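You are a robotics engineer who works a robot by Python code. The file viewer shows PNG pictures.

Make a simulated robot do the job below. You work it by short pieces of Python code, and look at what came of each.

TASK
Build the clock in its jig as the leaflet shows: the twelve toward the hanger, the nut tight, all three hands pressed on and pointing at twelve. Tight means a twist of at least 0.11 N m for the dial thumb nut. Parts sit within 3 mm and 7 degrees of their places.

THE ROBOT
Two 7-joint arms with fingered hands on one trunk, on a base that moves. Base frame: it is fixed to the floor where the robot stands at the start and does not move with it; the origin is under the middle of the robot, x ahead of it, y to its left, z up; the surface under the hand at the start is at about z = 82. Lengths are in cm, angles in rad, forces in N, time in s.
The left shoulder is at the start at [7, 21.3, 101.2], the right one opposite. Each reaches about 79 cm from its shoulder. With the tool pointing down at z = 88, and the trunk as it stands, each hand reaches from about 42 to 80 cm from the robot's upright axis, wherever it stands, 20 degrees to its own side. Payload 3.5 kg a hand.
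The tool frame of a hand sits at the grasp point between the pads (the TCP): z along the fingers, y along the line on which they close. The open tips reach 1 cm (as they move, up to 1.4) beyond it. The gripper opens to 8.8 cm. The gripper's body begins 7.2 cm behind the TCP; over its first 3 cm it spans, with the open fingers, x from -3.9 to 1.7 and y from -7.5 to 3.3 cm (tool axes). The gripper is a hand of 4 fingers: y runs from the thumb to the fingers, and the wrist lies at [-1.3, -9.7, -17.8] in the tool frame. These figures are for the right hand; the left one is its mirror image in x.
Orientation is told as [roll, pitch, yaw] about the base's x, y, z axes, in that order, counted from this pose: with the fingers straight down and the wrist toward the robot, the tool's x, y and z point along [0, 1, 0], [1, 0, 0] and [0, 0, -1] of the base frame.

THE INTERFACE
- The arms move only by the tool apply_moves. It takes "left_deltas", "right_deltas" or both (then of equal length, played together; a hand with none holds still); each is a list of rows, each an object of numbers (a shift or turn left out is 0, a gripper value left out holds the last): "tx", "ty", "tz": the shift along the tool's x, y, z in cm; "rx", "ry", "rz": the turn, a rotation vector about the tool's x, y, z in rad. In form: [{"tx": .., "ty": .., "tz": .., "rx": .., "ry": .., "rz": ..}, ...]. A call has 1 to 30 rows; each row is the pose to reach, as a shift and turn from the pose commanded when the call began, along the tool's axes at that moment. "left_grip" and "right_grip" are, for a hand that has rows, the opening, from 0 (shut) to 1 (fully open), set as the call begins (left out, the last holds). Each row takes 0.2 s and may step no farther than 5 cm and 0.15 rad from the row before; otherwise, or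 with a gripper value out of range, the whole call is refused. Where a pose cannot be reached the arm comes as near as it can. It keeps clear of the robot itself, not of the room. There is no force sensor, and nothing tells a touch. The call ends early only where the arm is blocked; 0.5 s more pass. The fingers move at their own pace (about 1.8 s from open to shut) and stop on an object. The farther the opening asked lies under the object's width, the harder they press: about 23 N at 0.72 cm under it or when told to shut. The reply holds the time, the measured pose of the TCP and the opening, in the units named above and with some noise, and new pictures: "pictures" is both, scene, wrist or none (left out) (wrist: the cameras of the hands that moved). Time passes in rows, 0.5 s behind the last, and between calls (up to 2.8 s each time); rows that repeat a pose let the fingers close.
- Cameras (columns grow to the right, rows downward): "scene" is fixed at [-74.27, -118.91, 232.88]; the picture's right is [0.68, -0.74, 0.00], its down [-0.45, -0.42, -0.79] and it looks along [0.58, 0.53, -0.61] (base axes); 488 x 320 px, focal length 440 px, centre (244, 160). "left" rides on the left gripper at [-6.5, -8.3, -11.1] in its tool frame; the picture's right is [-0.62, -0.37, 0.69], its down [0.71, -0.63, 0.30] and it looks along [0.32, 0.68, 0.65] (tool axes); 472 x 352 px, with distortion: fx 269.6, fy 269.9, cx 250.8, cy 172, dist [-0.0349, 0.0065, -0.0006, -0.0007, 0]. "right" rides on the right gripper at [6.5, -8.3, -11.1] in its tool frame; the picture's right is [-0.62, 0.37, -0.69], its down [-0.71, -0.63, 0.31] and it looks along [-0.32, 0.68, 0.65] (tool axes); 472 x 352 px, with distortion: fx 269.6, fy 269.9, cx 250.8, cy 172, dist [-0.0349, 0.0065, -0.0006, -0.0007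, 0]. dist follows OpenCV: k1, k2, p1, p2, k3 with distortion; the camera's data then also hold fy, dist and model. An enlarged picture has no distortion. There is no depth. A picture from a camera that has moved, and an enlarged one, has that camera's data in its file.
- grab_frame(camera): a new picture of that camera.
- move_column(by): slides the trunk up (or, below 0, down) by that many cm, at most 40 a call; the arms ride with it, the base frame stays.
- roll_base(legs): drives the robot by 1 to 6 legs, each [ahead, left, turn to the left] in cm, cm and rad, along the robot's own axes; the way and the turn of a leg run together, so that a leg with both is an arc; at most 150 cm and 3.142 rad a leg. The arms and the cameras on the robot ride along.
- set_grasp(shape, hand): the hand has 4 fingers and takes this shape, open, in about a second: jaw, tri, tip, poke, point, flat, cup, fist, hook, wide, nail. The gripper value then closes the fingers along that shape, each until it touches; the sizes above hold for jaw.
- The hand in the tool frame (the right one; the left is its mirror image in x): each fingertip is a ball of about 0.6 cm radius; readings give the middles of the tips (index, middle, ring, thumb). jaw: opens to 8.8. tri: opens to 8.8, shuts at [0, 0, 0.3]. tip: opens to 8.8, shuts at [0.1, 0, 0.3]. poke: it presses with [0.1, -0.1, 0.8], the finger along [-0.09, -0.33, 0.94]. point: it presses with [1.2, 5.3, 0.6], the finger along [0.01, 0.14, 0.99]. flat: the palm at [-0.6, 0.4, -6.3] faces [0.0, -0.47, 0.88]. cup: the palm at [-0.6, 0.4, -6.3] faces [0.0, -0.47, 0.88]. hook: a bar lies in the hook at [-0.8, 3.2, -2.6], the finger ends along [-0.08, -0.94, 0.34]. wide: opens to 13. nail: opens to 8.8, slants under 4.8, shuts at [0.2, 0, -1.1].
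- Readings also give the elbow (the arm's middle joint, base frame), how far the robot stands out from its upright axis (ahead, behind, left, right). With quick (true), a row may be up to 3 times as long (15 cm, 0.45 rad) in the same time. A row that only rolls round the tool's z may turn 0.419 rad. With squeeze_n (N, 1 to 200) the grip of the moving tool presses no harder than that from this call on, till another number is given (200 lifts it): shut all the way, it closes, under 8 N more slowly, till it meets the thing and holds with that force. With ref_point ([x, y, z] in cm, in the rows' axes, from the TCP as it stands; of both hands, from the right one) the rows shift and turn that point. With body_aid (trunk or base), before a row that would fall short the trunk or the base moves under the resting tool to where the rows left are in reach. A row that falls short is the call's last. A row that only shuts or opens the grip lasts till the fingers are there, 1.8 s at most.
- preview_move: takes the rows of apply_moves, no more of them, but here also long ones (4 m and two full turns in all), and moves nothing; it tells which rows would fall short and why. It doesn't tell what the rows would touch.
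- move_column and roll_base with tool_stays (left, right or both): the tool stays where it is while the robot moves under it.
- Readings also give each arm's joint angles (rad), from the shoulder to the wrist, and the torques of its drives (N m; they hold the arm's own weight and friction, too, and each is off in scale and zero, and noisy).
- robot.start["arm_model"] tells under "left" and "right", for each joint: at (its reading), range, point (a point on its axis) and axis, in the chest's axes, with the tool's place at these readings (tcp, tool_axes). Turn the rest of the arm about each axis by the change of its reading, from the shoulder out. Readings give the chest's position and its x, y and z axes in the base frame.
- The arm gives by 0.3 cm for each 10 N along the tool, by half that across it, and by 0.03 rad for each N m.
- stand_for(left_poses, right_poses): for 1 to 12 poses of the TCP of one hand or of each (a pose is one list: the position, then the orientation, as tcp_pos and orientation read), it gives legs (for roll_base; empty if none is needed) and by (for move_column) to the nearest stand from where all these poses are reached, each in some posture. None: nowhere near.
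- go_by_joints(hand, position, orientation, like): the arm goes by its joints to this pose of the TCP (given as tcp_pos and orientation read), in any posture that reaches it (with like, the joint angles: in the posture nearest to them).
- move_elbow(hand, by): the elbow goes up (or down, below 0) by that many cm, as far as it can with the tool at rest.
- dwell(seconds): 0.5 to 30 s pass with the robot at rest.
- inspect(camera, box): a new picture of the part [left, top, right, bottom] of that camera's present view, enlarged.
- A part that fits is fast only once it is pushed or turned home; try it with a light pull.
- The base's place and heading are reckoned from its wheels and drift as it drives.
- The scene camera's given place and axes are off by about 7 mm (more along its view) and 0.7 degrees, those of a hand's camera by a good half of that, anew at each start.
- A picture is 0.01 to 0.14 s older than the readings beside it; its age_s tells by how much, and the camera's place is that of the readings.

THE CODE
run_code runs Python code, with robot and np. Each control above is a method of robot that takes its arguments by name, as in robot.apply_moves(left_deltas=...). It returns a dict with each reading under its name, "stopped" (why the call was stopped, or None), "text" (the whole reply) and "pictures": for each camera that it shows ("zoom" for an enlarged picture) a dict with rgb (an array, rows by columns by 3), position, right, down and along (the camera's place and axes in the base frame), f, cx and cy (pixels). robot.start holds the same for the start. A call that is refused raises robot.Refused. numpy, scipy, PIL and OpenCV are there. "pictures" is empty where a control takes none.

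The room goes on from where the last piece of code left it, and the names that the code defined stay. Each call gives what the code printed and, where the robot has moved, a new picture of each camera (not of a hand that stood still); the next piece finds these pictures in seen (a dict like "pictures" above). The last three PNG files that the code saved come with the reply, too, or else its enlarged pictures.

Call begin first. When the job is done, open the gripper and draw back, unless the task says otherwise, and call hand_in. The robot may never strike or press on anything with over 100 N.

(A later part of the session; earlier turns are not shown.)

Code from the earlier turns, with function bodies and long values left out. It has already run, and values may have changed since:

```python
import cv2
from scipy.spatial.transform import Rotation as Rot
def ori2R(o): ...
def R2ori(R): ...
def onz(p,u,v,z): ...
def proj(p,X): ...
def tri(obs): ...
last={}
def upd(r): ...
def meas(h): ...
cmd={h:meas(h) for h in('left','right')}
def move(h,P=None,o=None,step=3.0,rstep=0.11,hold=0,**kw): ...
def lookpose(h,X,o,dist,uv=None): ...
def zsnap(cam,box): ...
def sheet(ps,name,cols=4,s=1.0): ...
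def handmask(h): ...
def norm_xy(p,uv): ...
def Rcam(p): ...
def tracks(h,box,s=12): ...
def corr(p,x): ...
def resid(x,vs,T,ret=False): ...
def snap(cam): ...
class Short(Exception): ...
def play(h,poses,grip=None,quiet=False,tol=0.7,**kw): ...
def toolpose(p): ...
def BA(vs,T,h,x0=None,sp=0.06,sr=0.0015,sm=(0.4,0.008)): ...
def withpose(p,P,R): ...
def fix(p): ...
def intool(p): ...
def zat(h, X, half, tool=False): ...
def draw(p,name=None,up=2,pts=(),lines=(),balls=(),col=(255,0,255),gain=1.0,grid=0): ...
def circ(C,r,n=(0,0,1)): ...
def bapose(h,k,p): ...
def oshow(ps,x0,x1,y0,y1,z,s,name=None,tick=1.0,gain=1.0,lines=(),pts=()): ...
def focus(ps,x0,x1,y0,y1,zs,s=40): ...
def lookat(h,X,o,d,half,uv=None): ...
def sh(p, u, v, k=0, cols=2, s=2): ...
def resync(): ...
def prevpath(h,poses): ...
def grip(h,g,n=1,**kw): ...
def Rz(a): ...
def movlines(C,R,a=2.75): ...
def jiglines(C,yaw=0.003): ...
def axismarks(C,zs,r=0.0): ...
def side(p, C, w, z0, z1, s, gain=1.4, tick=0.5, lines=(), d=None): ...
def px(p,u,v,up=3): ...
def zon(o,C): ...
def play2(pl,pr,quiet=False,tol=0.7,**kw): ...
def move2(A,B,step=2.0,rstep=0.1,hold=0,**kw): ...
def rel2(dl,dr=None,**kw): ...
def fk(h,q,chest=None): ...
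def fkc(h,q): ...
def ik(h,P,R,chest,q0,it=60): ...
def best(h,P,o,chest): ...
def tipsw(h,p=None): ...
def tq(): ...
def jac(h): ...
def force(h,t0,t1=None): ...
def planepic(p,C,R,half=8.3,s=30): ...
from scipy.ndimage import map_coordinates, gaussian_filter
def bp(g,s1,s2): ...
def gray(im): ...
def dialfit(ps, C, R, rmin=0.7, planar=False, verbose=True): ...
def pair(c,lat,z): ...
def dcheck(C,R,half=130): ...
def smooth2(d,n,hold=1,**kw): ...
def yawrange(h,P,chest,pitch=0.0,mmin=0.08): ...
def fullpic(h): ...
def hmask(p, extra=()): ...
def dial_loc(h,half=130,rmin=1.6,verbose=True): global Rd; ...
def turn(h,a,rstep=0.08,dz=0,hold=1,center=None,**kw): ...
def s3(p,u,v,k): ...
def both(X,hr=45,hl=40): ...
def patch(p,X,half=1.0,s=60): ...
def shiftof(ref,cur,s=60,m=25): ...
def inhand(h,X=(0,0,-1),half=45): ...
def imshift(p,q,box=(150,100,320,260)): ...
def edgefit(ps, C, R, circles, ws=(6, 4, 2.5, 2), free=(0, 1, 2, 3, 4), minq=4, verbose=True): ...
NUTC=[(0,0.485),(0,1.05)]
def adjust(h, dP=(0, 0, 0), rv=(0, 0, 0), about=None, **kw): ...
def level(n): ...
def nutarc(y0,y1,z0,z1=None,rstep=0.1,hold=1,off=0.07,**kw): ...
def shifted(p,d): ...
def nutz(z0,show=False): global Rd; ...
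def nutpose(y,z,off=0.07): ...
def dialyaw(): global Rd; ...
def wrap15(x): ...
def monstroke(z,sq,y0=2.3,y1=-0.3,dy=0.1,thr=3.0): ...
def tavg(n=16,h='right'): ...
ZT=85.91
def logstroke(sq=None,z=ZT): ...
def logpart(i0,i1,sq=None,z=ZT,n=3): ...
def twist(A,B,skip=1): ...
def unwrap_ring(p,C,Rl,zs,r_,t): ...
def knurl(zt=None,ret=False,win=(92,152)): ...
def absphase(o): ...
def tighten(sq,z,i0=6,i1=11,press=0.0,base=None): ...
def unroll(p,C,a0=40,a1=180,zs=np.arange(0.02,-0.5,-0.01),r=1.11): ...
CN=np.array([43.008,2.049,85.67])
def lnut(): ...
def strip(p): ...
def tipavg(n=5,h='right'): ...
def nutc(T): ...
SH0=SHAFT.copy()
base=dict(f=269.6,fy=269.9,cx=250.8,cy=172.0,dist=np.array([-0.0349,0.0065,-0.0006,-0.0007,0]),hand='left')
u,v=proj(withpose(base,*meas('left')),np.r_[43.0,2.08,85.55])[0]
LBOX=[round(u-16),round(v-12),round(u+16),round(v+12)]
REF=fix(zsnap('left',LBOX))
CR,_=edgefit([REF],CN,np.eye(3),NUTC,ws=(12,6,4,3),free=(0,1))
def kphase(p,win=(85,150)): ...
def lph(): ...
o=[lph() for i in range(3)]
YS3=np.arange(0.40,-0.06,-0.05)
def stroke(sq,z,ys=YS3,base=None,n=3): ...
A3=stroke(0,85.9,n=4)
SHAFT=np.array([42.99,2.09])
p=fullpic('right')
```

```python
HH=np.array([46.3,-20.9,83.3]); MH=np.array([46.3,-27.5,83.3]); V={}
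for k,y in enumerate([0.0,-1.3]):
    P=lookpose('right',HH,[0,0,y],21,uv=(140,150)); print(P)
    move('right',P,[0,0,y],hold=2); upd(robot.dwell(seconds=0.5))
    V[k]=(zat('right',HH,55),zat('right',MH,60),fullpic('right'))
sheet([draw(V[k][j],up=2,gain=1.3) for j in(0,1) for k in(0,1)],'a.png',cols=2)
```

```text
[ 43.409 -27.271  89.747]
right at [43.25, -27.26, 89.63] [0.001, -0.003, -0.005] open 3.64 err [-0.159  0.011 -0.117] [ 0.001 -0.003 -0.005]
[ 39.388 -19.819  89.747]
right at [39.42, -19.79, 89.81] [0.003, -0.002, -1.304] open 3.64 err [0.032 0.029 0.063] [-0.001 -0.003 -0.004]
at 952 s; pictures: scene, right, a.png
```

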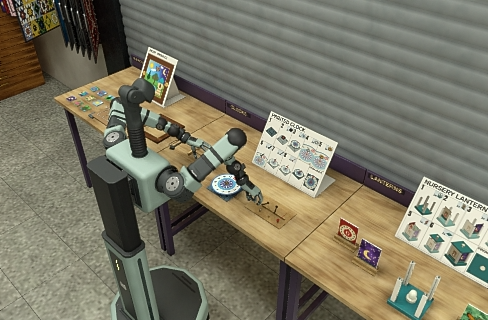

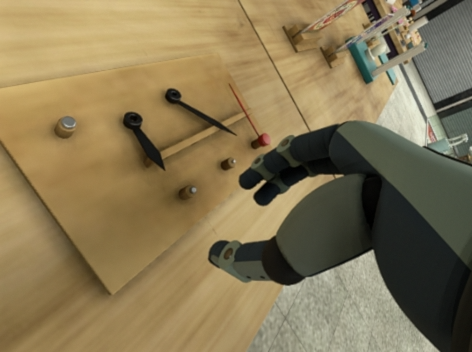

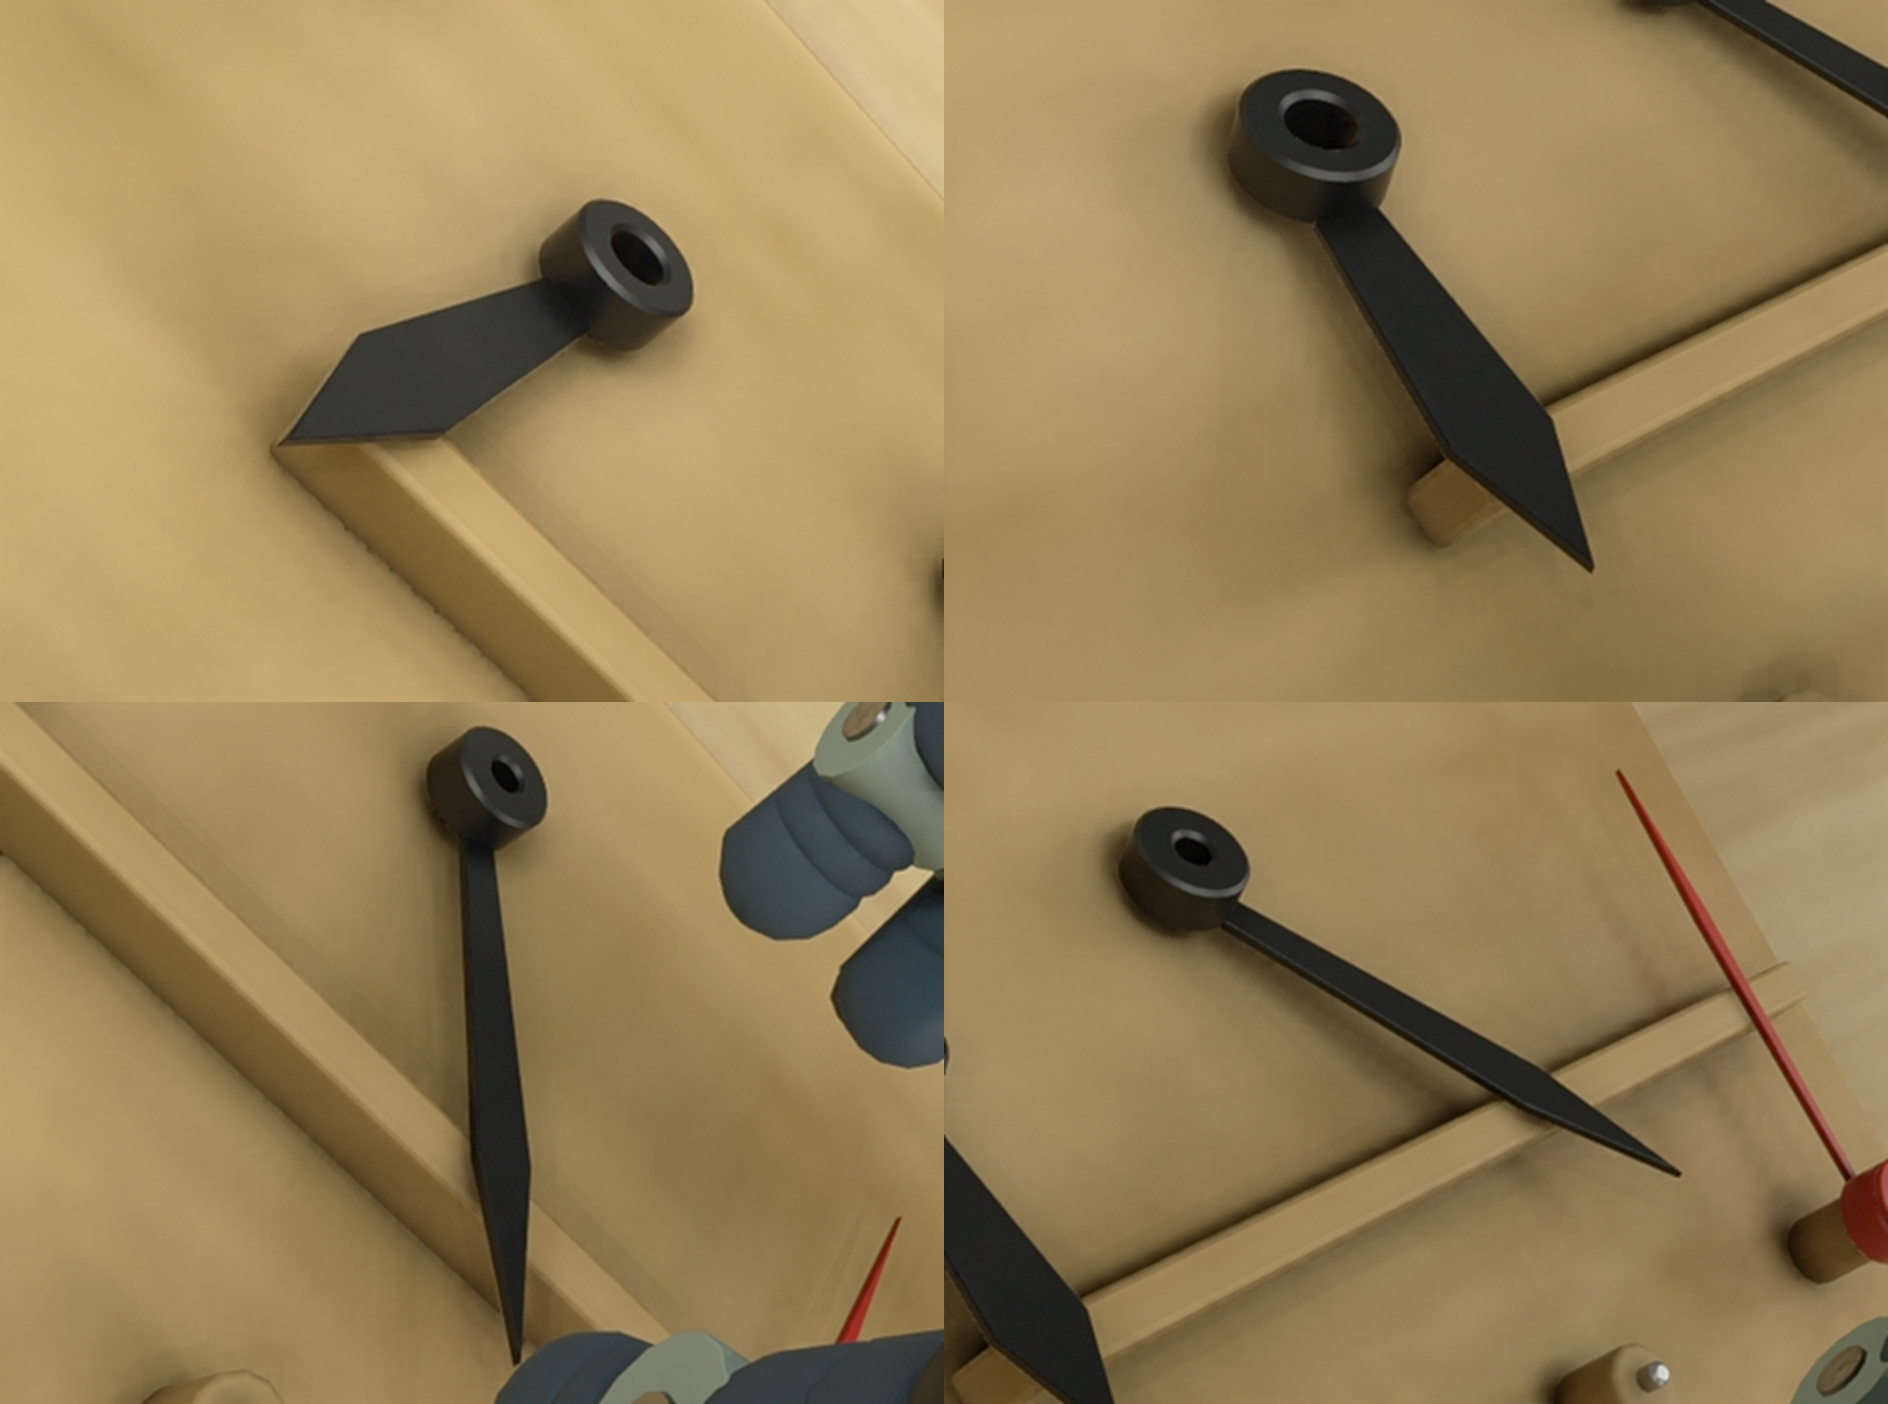

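```python
np.set_printoptions(precision=3,suppress=True)
a,b,c,d=V[0][0],V[1][0],V[0][1],V[1][1]
Hp=[tri([sh(a,*u,0),sh(b,*v,1)]) for u,v in [((637,256),(1320,121)),((279,444),(1592,571)),((360,334),(1449,455)),((443,434),(1552,421)),((541,279),(1316,222)),((589,333),(1380,208))]]
Mp=[tri([sh(c,*u,2),sh(d,*v,3)]) for u,v in [((507,773),(1191,849)),((517,1364),(1680,1173)),((472,1156),(1515,1104)),((530,1166),(1548,1073)),((460,842),(1224,922)),((493,850),(1239,902))]]
def handframe(Pp):
    X=np.array([p[0] for p in Pp]); B=X[1:]; n=np.linalg.svd(B-B.mean(0))[2][2]; n*=np.sign(n[2]); ex=X[1]-X[0]; ex-=n*(ex@n); ex/=np.linalg.norm(ex); R=np.stack([ex,np.cross(n,ex),n],1)
    print('hub top',X[0],'normal',n,'tilt',np.degrees(np.arccos(n[2])).round(1),'dir',np.degrees(np.arctan2(ex[1],ex[0])).round(1),[p[1][0] for p in Pp]); print(((X-X[0])@R).round(2)); return X[0],R
HC,HR=handframe(Hp); MC,MR=handframe(Mp)
```

```text
hub top [ 48.347 -21.247  83.253] normal [ 0.324 -0.013  0.946] tilt 18.9 dir 169.7 [0.036, 0.028, 0.003, 0.019, 0.049, 0.036]
[[ 0.    0.    0.  ]
 [ 4.63 -0.   -0.53]
 [ 3.2  -0.5  -0.48]
 [ 3.16  0.51 -0.48]
 [ 0.66 -0.28 -0.51]
 [ 0.63  0.33 -0.51]]
hub top [ 49.254 -26.032  83.212] normal [-0.046  0.515  0.856] tilt 31.1 dir -153.0 [0.009, 0.023, 0.027, 0.004, 0.05, 0.021]
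[[ 0.    0.    0.  ]
 [ 6.65  0.   -0.49]
 [ 4.5  -0.39 -0.45]
 [ 4.64  0.15 -0.37]
 [ 0.68 -0.44 -0.4 ]
 [ 0.69 -0.09 -0.51]]
at 952 s; pictures: none, as the robot has not moved
```

```python
for nm,ps,C,R,rin in (('hour',[a,b],HC,HR,0.33),('min',[c,d],MC,Rot.from_rotvec(0.21*np.array([np.sin(np.radians(-153)),-np.cos(np.radians(-153)),0])).as_matrix()@Rz(np.radians(-153)),0.24)):
    C2,R2=edgefit(ps,C,R,[(0,0.58),(0,rin)],ws=(4,3,2))
    if nm=='hour': HC2,HR2=C2,R2
    else: MC2,MR2=C2,R2
def hubl(C,R,r=0.65,h=0.6,L=4.63,rin=0.29): return [circ(C-0.06*R[:,2],r,R[:,2]),circ(C-h*R[:,2],r,R[:,2]),circ(C,rin,R[:,2]),np.array([C+R@[r,0,-0.5],C+R@[L,0,-0.5]])]
sheet([draw(p,up=2,gain=1.6,lines=hubl(HC2,HR2)) for p in(a,b)]+[draw(p,up=2,gain=1.6,lines=hubl(MC2,MR2,L=6.65,rin=0.19)) for p in(c,d)],'b.png',cols=2)
move('right',[42,-10,95],[0,0,0]); upd(robot.set_grasp(shape='nail',hand='right'))
move('right',[43,2,93],[0,0,0.35],grip=0.26,hold=6); print(last['right_fingertips'],last['right_opening'])
p=zat('left',cmd['right'][0]+[0,0,2],70); ims=[side(p,cmd['right'][0],6.5,92.5,99.5,70,tick=0.5,d=[np.sin(0.35),-np.cos(0.35),0])]
sheet(ims+[draw(p,up=2,gain=1.3)],'a.png',cols=2)
```

```text
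fit [ 48.326 -21.224  83.278] normal [0.31  0.009 0.951] tilt deg 18.09 inliers 0.68 170
fit [ 49.282 -26.058  83.158] normal [0.203 0.097 0.974] tilt deg 13.01 inliers 0.61 202
right at [41.97, -9.75, 94.85] [-0.001, 0.003, -0.007] open 3.64 err [-0.03  0.25 -0.15] [-0.001  0.003 -0.007]
right at [42.97, 2.06, 92.81] [-0.002, -0.001, 0.348] open 2.27 err [-0.03  0.06 -0.19] [-0.002 -0.002 -0.002]
[[0.2, 1.73, -1.03], [-0.79, -0.26, -3.94], [-2.08, -0.6, -4.69], [0.16, -1.81, -1.2]] 2.27
at 958 s; pictures: scene, right, b.png, a.png
```

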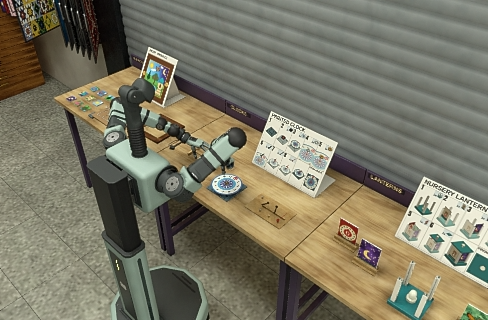

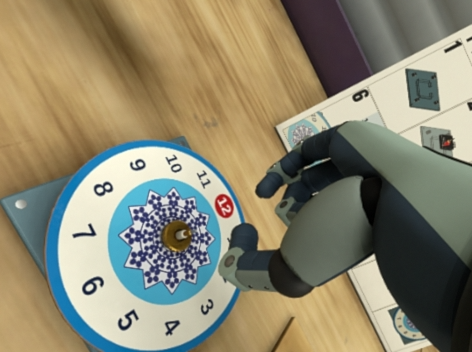

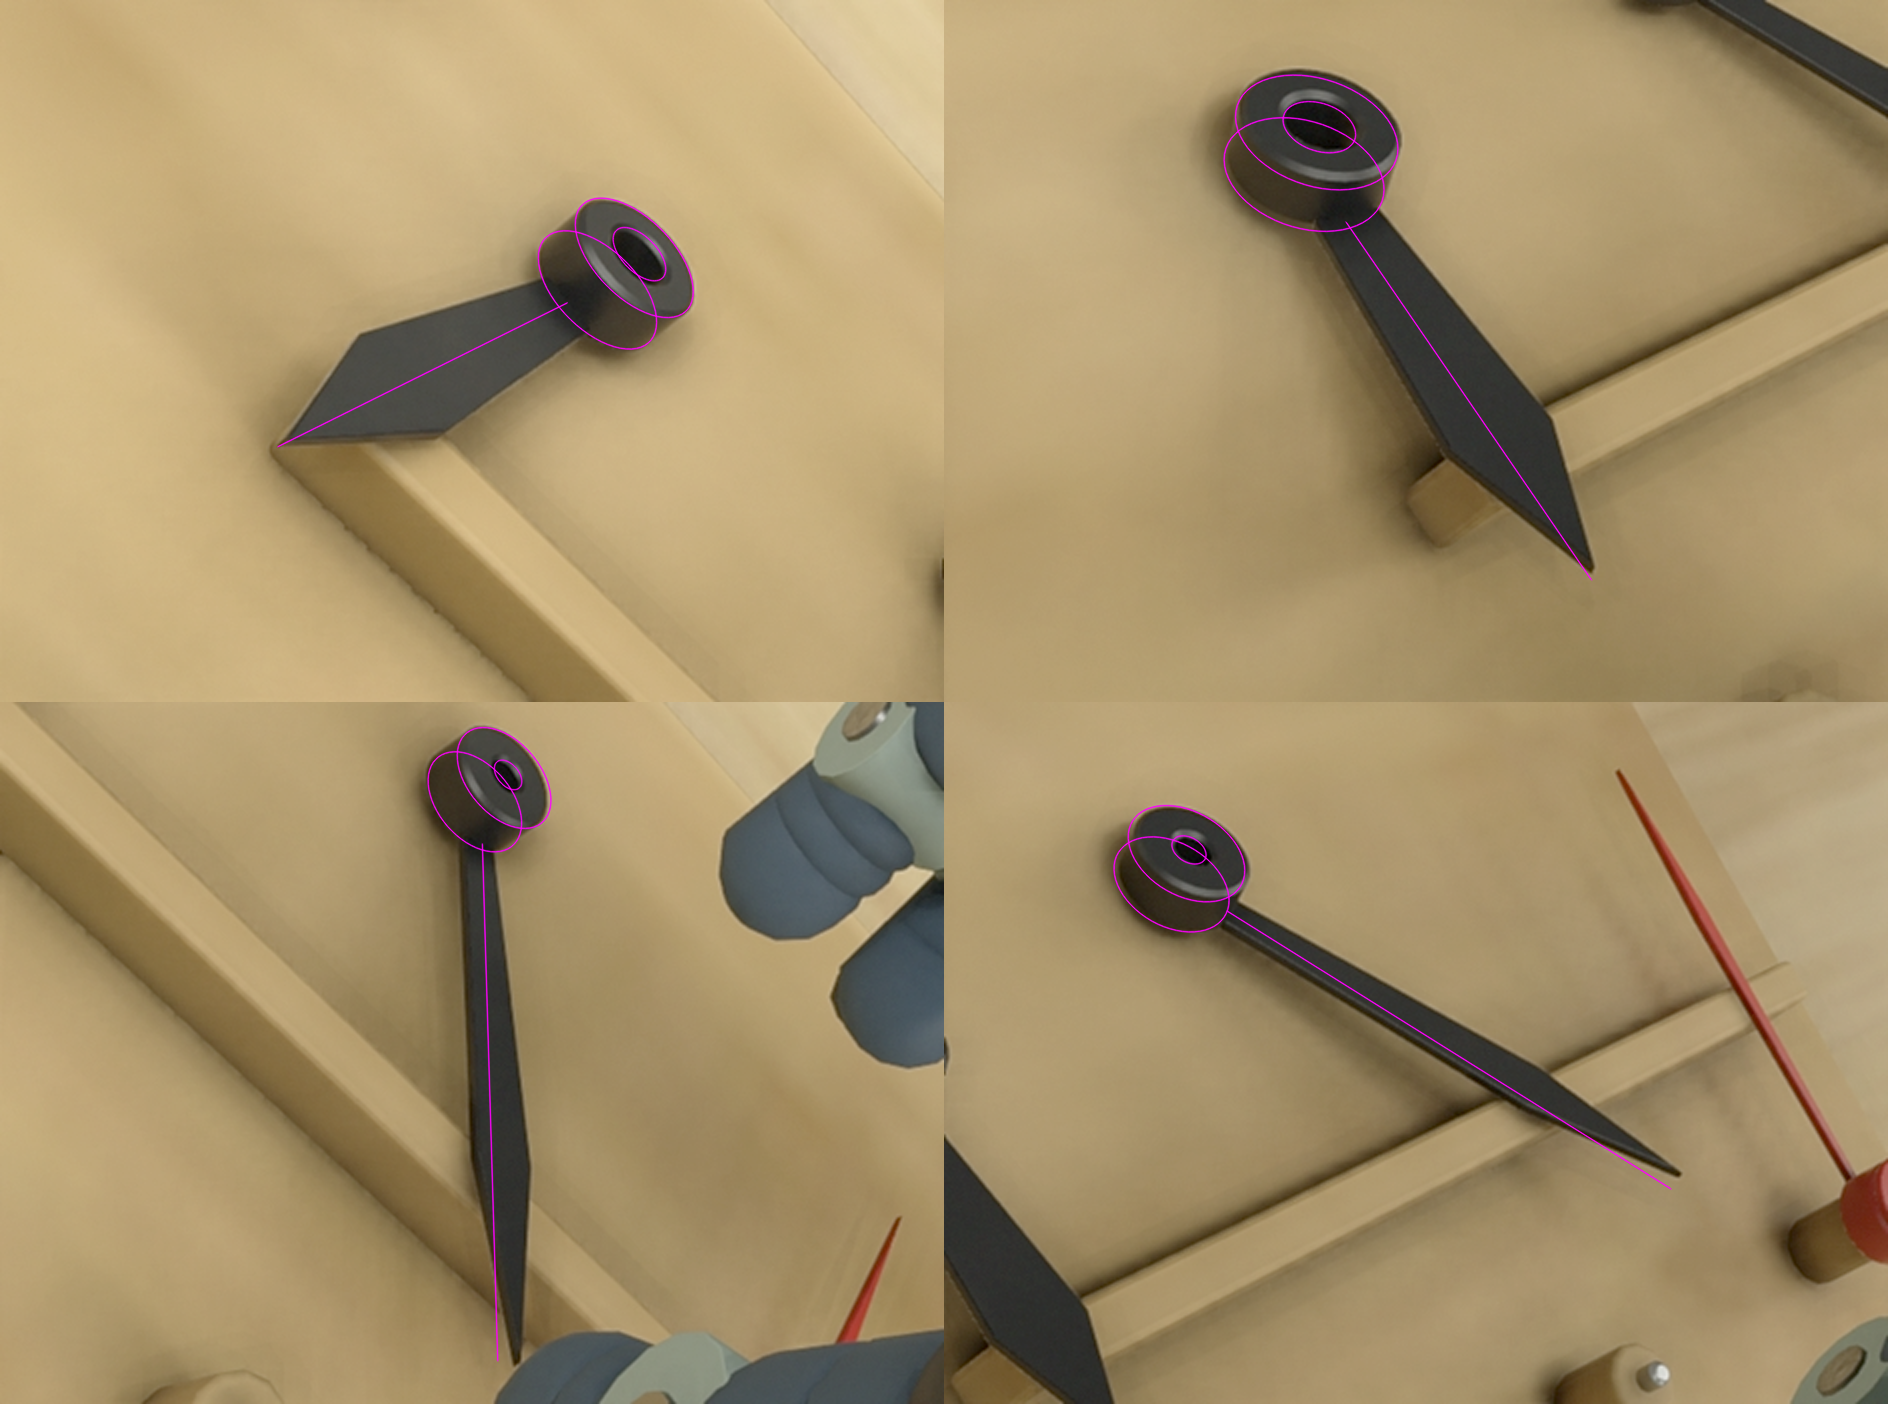

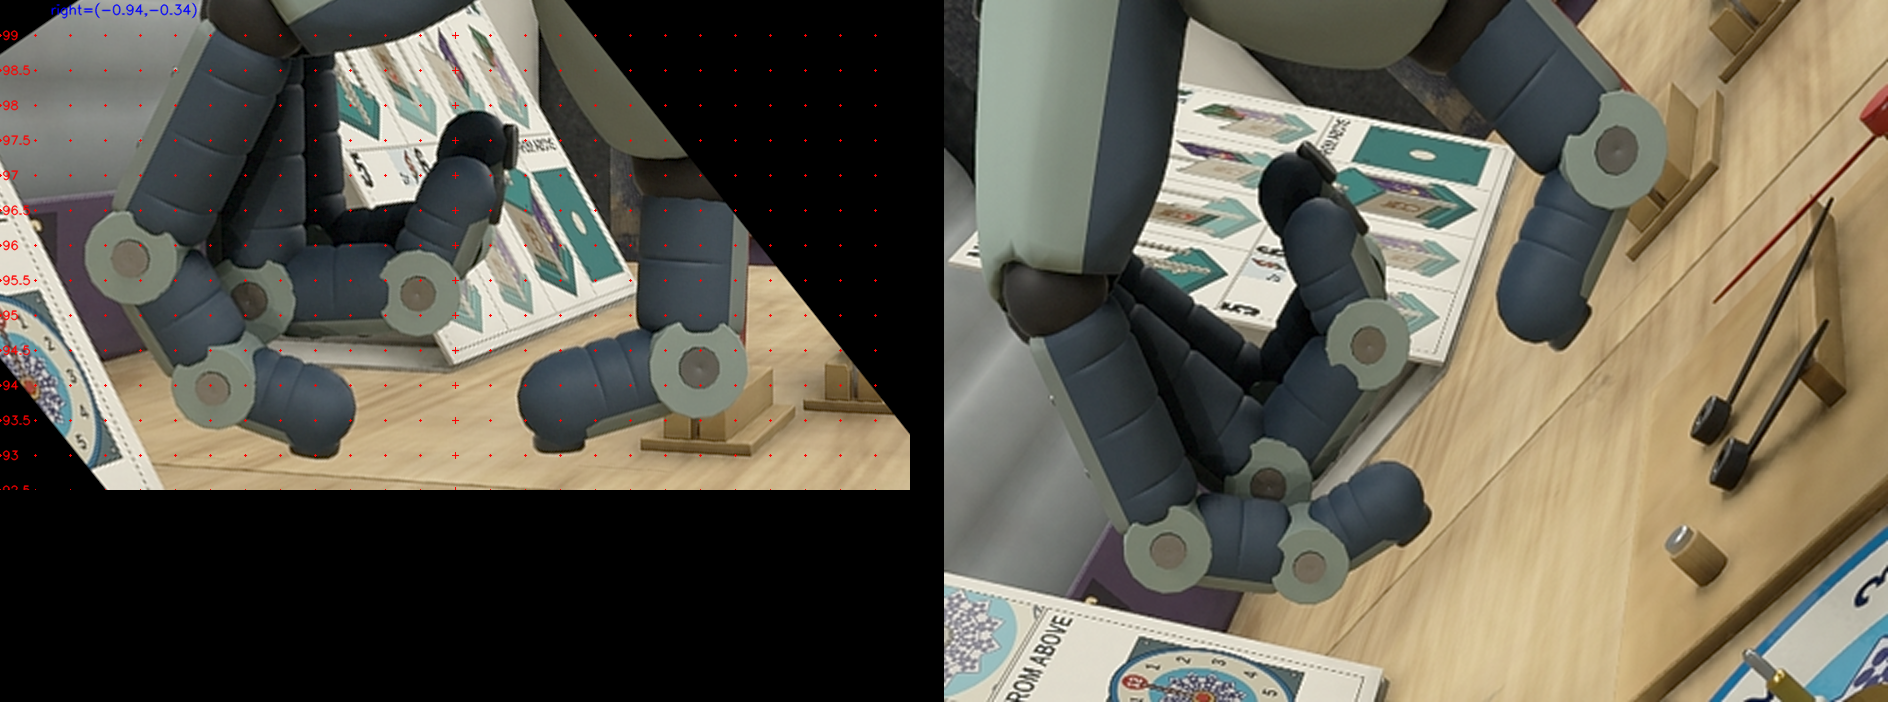

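```python
YP=np.radians(-80); Rp=ori2R([0,0,YP]); HT=np.array([48.31,-21.23,0.0])-Rp@[0.18,-0.04,0]; print(HT)
Rfin=Rz(np.radians(-3))@HR.T@Rp; print(R2ori(Rfin))
prevpath('right',[([44,-10,94],[0,0,-0.5]),(np.r_[HT[:2],90],[0,0,YP]),(np.r_[HT[:2],82.1],[0,0,YP]),(np.r_[HT[:2],92],[0,0,YP]),([43,-8,93],[0,0,-0.3]),([43,2,92],[0,0,0.35]),([43,2,90],Rfin),([43,2,85.5],Rfin)])
```

```text
[ 48.14  -21.301   0.   ]
[ 0.323 -0.069  1.853]
every row is in reach
at 958 s; pictures: scene
```

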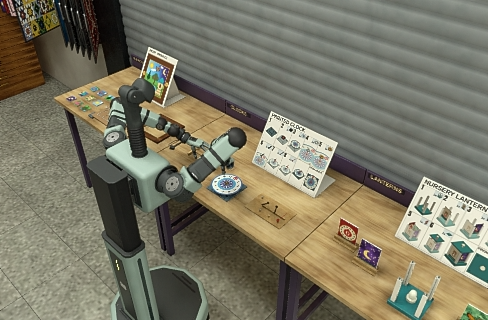

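```python
move('right',[45,-12,94],[0,0,-0.5]); move('right',np.r_[HT[:2],90],[0,0,YP]); move('right',np.r_[HT[:2],85.0],[0,0,YP],step=1.5,hold=2)
upd(robot.dwell(seconds=0.5))
pr,pl=both(np.r_[HC2[:2],84],75,40)
T=tipsw('right',pr); print(T[[0,3]], (T[0]+T[3])/2)
sheet([draw(pr,up=2,gain=1.4,lines=hubl(HC2,HR2)),draw(pl,up=2,gain=1.4,lines=hubl(HC2,HR2))],'a.png',cols=2)
```

```text
right at [44.94, -11.84, 94.03] [0.002, -0.004, -0.507] open 2.28 err [-0.06  0.16  0.03] [-0.    -0.004 -0.007]
right at [48.2, -21.25, 89.78] [-0.003, 0.001, -1.404] open 2.28 err [ 0.06   0.051 -0.22 ] [ 0.     0.003 -0.008]
right at [48.12, -21.2, 84.75] [-0.003, 0.0, -1.404] open 2.28 err [-0.02   0.101 -0.25 ] [-0.001  0.003 -0.008]
[[ 48.605 -22.89   85.779]
 [ 47.969 -19.407  85.946]] [ 48.287 -21.149  85.863]
at 964 s; pictures: scene, right, a.png
```

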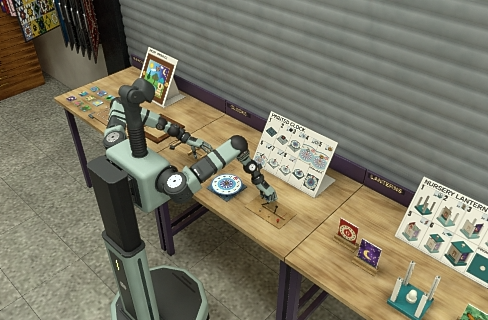

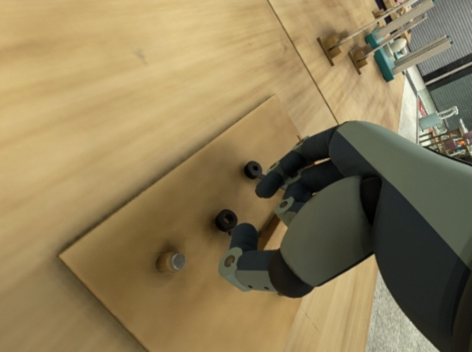

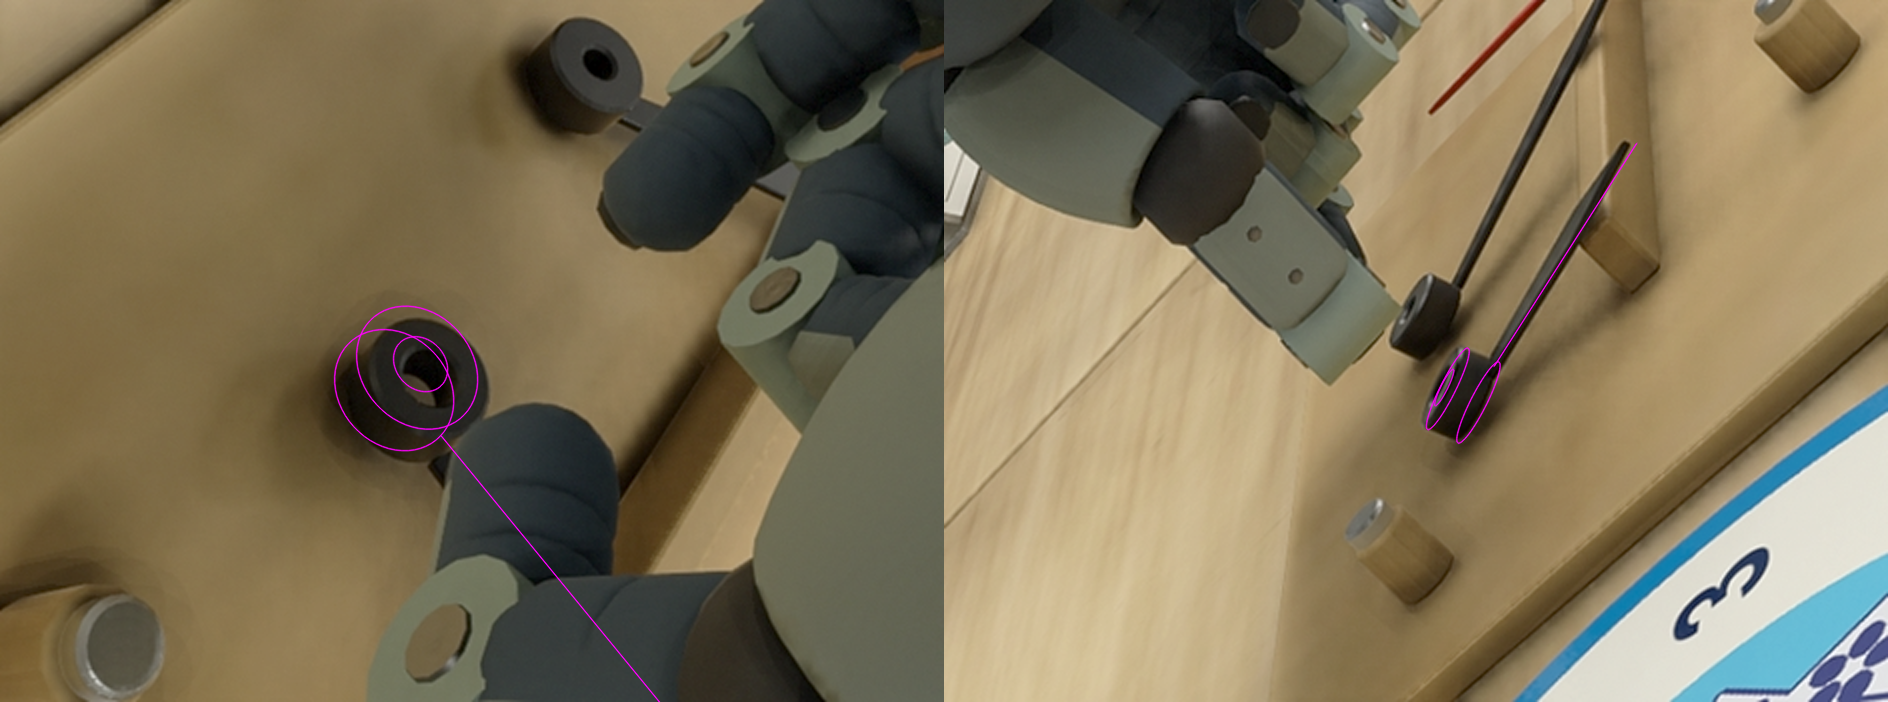

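```python
Cr,_=edgefit([pr],HC2+[-0.1,-0.0,0],HR2,[(0,0.58),(0,0.33)],ws=(6,4,3,2),free=(0,1)); print(onz(*sh(pr,428,374,0),83.27))
def hubtool(C0,R0,circs,z,half=50,ws=(7,4,3,2)):
    p=zat('right',C0,half); C,_=edgefit([p],C0,R0,circs,ws=ws,free=(0,1),verbose=False); P,R=p['tool']
    return C-P,p,C
HCIRC=[(0,0.58),(0,0.33)]
for i in range(2):
    upd(robot.dwell(seconds=0.5)); d_,p,C=hubtool(Cr,HR2,HCIRC,83.27); print(d_,p['tool'][0],C)
move('right',np.r_[HT[:2],83.3],step=0.8,hold=2)
for i in range(2):
    upd(robot.dwell(seconds=0.5)); d_,p,C=hubtool(Cr,HR2,HCIRC,83.27); print(d_,p['tool'][0],C)
pl=zat('left',np.r_[HC2[:2],84],30)
sheet([draw(p,up=2,gain=1.4,lines=hubl(C,HR2)),draw(pl,up=2,gain=1.4)],'a.png',cols=2)
```

```text
fit [ 48.216 -21.232  83.278] normal [0.31  0.009 0.951] tilt deg 18.09 inliers 0.55 84
[ 48.19 -21.23  83.27]
[ 0.061 -0.037 -1.48 ] [ 48.108 -21.22   84.758] [ 48.169 -21.257  83.278]
[ 0.065 -0.031 -1.475] [ 48.108 -21.225  84.753] [ 48.173 -21.256  83.278]
right at [48.08, -21.21, 82.97] [-0.003, 0.0, -1.402] open 2.28 err [-0.06   0.091 -0.33 ] [-0.001  0.003 -0.006]
[0.129 0.047 0.216] [ 48.072 -21.237  83.062] [ 48.201 -21.191  83.278]
[0.072 0.014 0.206] [ 48.072 -21.237  83.072] [ 48.145 -21.224  83.278]
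at 967 s; pictures: scene, right, a.png
```

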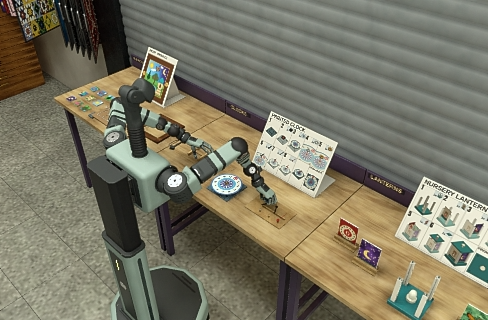

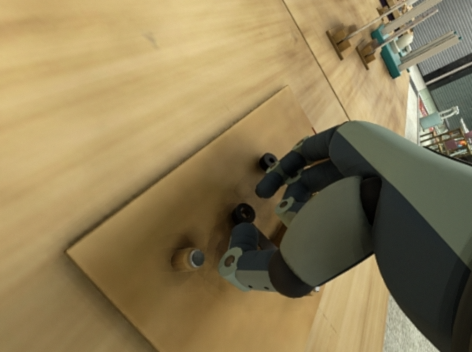

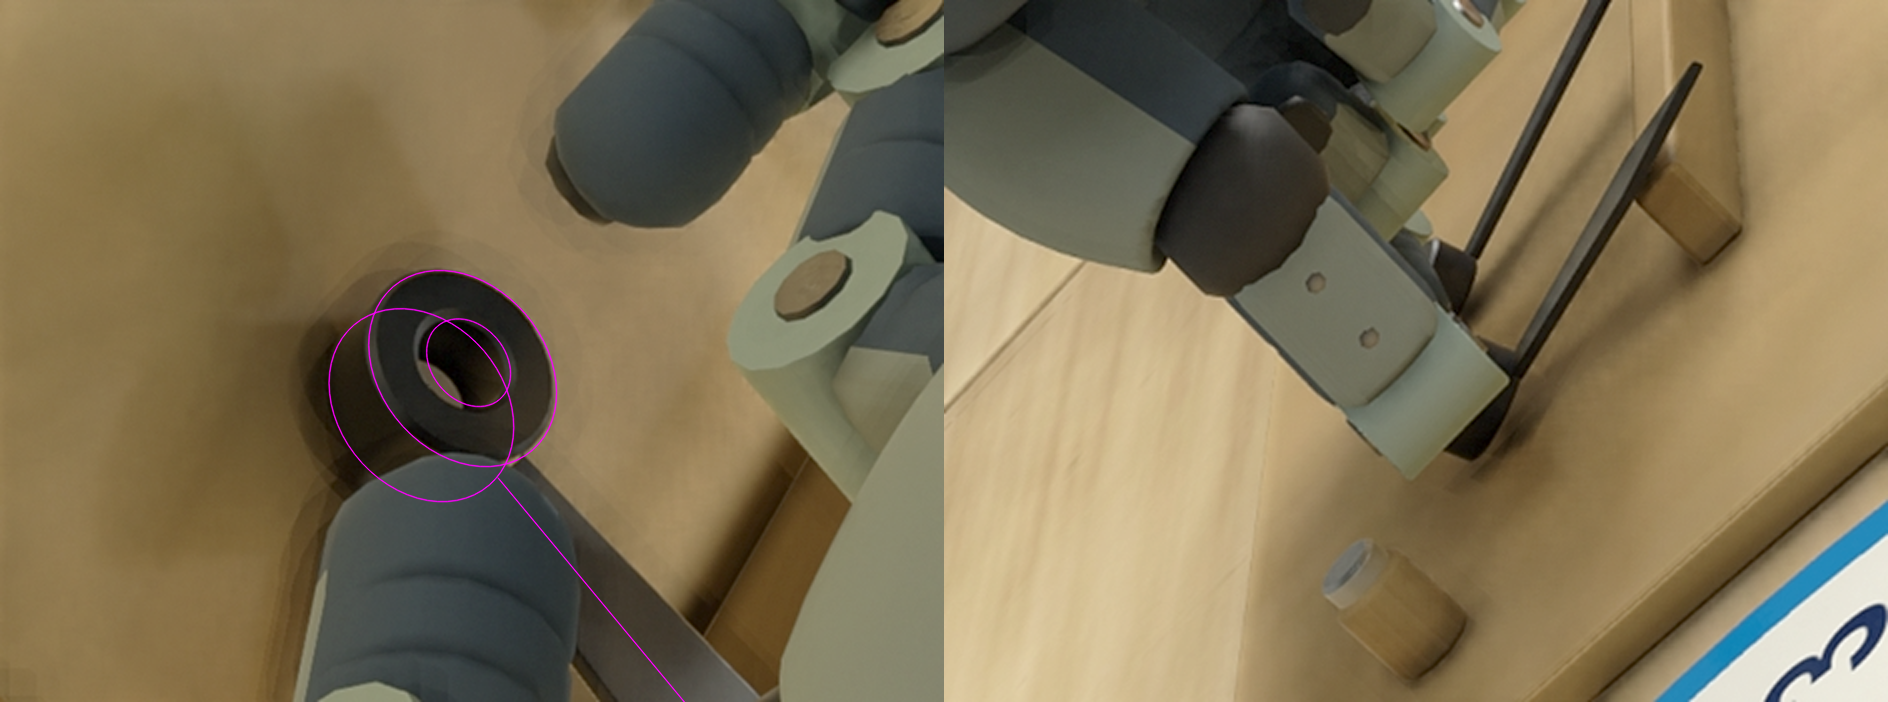

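```python
XY=HT[:2]+[-0.10,-0.05]
move('right',np.r_[XY,82.75],step=0.5,hold=1,quiet=True); T0,m0=tipavg(3)
for z in (82.55,82.42,82.3):
    move('right',np.r_[XY,z],step=0.5,quiet=True); T,m=tipavg(3); d_,p,C=hubtool(Cr,HR2,HCIRC,83.27)
    print(z,p['tool'][0],'F',force('right',m0,m).round(1),T[[0,3]].round(2).tolist(),d_)
pl=zat('left',np.r_[HC2[:2],83.3],22)
sheet([draw(p,up=2,gain=1.4,lines=hubl(C,HR2)),draw(pl,up=2,gain=1.4)],'a.png',cols=2)
```

```text
82.55 [ 47.957 -21.317  82.306] F [0.  0.1 0.1] [[0.2, 1.73, -1.03], [0.16, -1.81, -1.2]] [0.263 0.098 0.972]
82.42 [ 47.962 -21.322  82.311] F [ 0.   0.  -0.1] [[0.2, 1.73, -1.03], [0.16, -1.81, -1.2]] [0.259 0.099 0.967]
82.3 [ 47.932 -21.367  82.193] F [ 0.  -0.1 -0.1] [[0.2, 1.73, -1.03], [0.16, -1.81, -1.2]] [0.206 0.082 1.085]
at 975 s; pictures: scene, right, a.png
```

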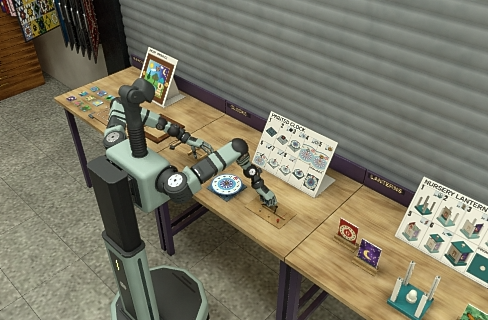

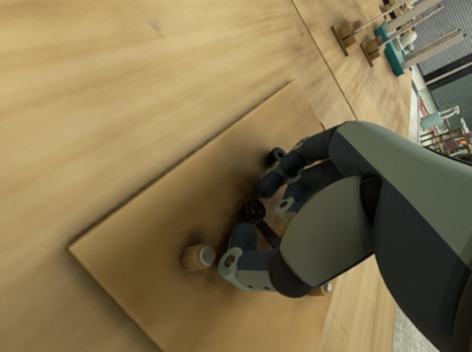

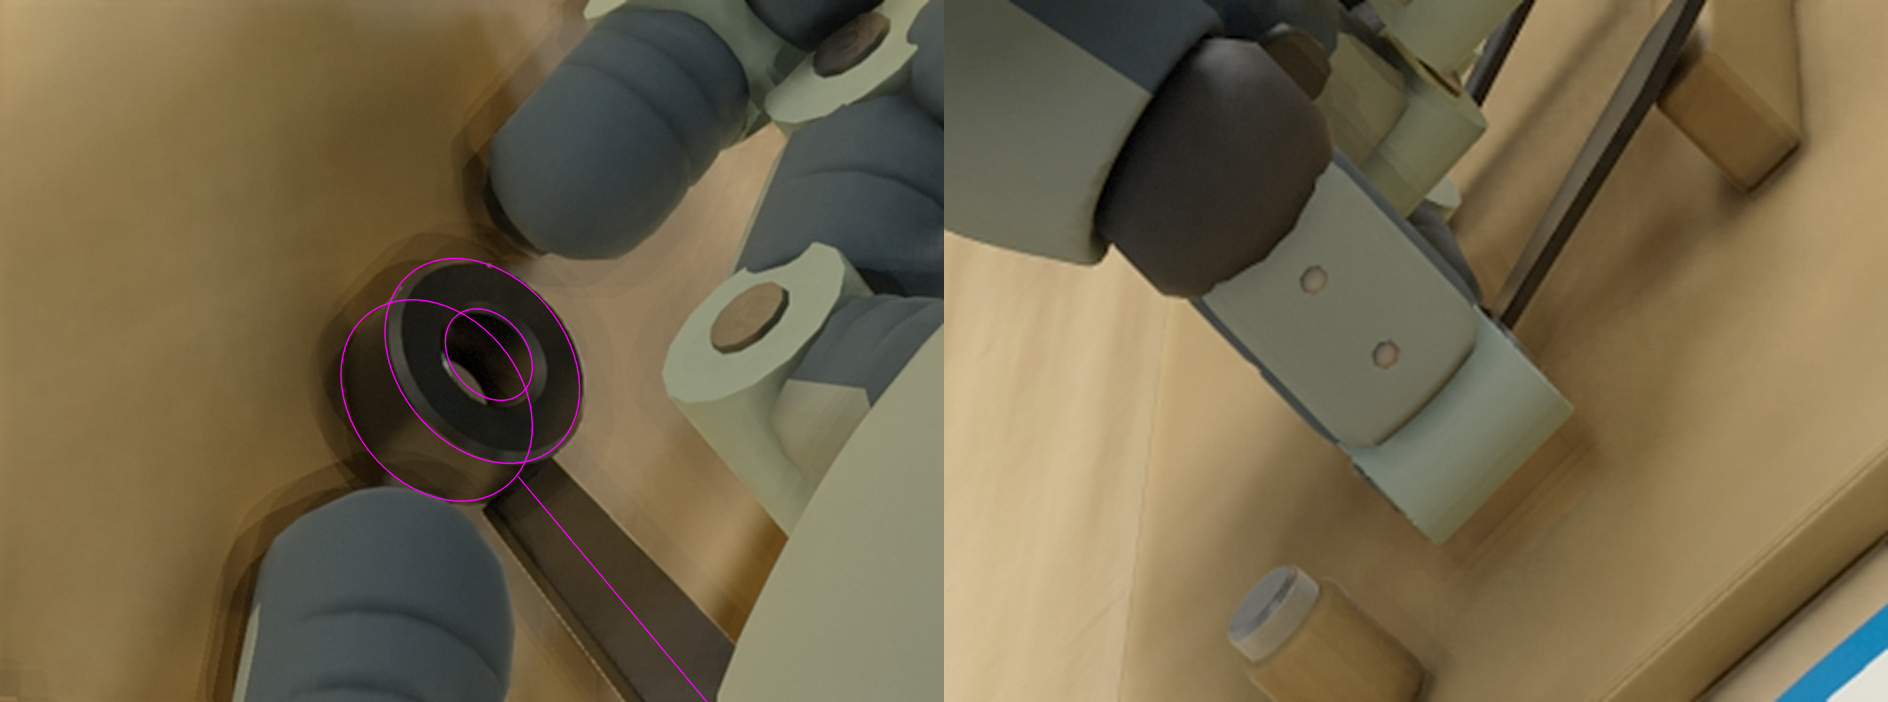

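```python
XY=XY+[0.03,0.02]
for z in (82.2,82.1,82.0):
    move('right',np.r_[XY,z],step=0.5,quiet=True); T,m=tipavg(3); d_,p,C=hubtool(Cr,HR2,HCIRC,83.27); F=force('right',m0,m)
    print(z,p['tool'][0],'F',F.round(1),T[[0,3]].round(2).tolist(),d_)
    if abs(F[2])>0.8 or T[0,2]<-1.08: break
sheet([draw(p,up=2,gain=1.4,lines=hubl(C,HR2))],'a.png',cols=1)
```

```text
82.2 [ 47.901 -21.334  82.157] F [-0.7  1.3 -2.1] [[0.19, 1.7, -1.04], [0.16, -1.81, -1.2]] [0.232 0.055 1.121]
at 977 s; pictures: scene, a.png
```

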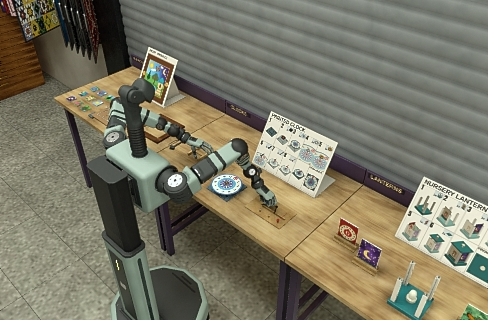

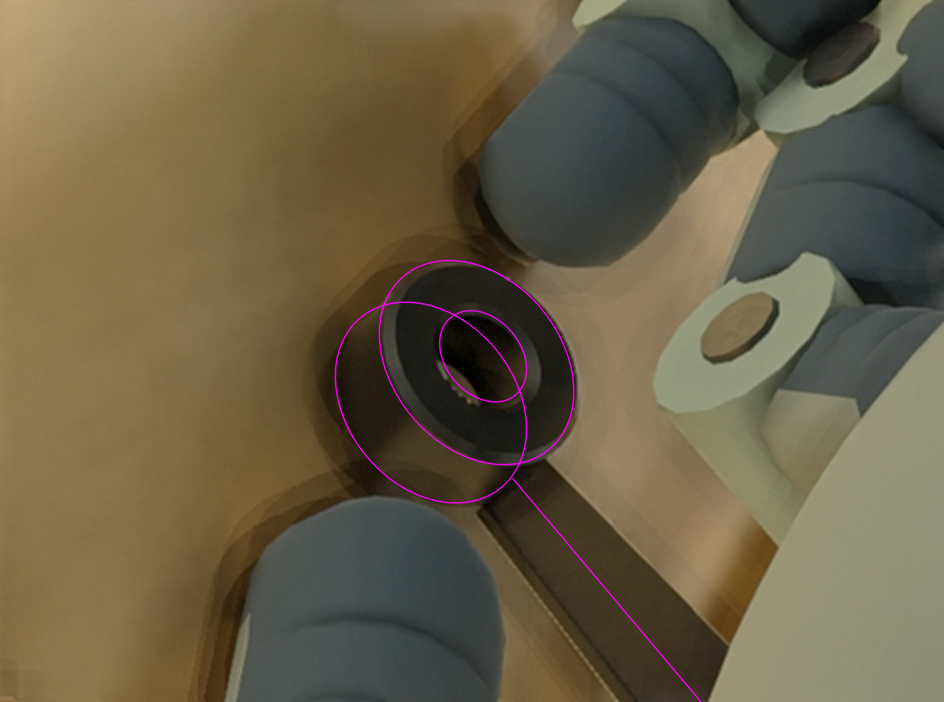

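```python
grip('right',0.0,5,squeeze_n=5); upd(robot.dwell(seconds=1.5)); T,m=tipavg(2); print(T[[0,3]].round(2).tolist(),last['right_opening'],force('right',m0,m).round(1))
p=zat('right',Cr,50); pl=zat('left',np.r_[HC2[:2],83.3],25)
sheet([draw(p,up=2,gain=1.5),draw(pl,up=2,gain=1.4)],'a.png',cols=2)
```

```text
[[0.28, 0.82, -1.18], [0.19, -1.25, -1.24]] 0.76 [ 0.4  1.  -2.1]
at 982 s; pictures: scene, right, a.png
```

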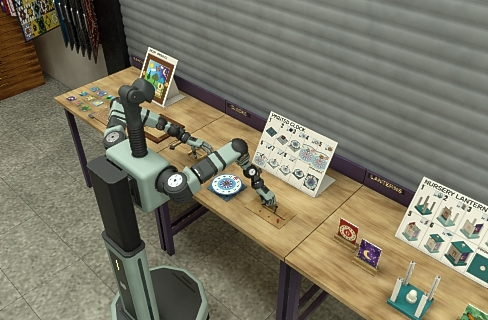

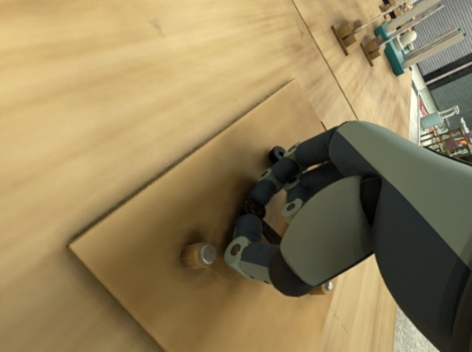

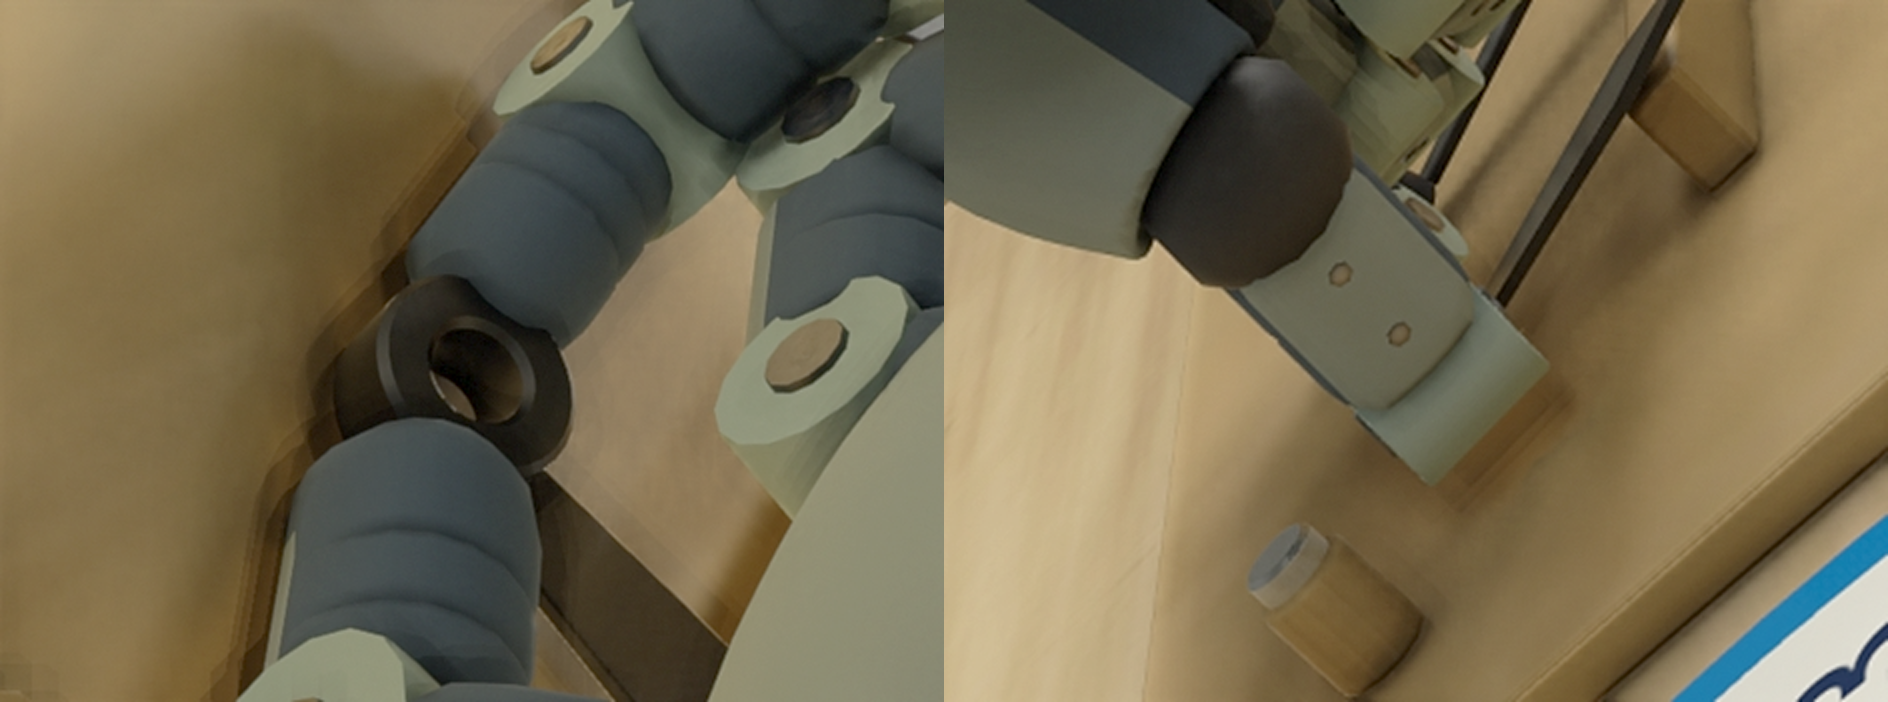

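```python
i0=inhand('right',(0,-0.1,-1),50)
move('right',cmd['right'][0]+[0,0,1.0],step=0.35,hold=1); print(last['right_fingertips'])
i1=inhand('right',(0,-0.1,-1),50); pl=zat('left',np.r_[HC2[:2],84],30)
upd(robot.dwell(seconds=2)); i2=inhand('right',(0,-0.1,-1),50)
sheet([draw(q,up=2,gain=1.5) for q in(i0,i1,i2,pl)],'a.png',cols=2)
```

```text
right at [47.99, -21.32, 83.04] [-0.003, 0.0, -1.404] open 0.72 err [-0.08   0.011 -0.16 ] [-0.001  0.003 -0.008]
[[0.29, 0.83, -0.97], [-0.77, -0.28, -4.66], [-2.07, -0.51, -5.27], [0.19, -1.25, -1.24]]
at 985 s; pictures: scene, right, a.png
```

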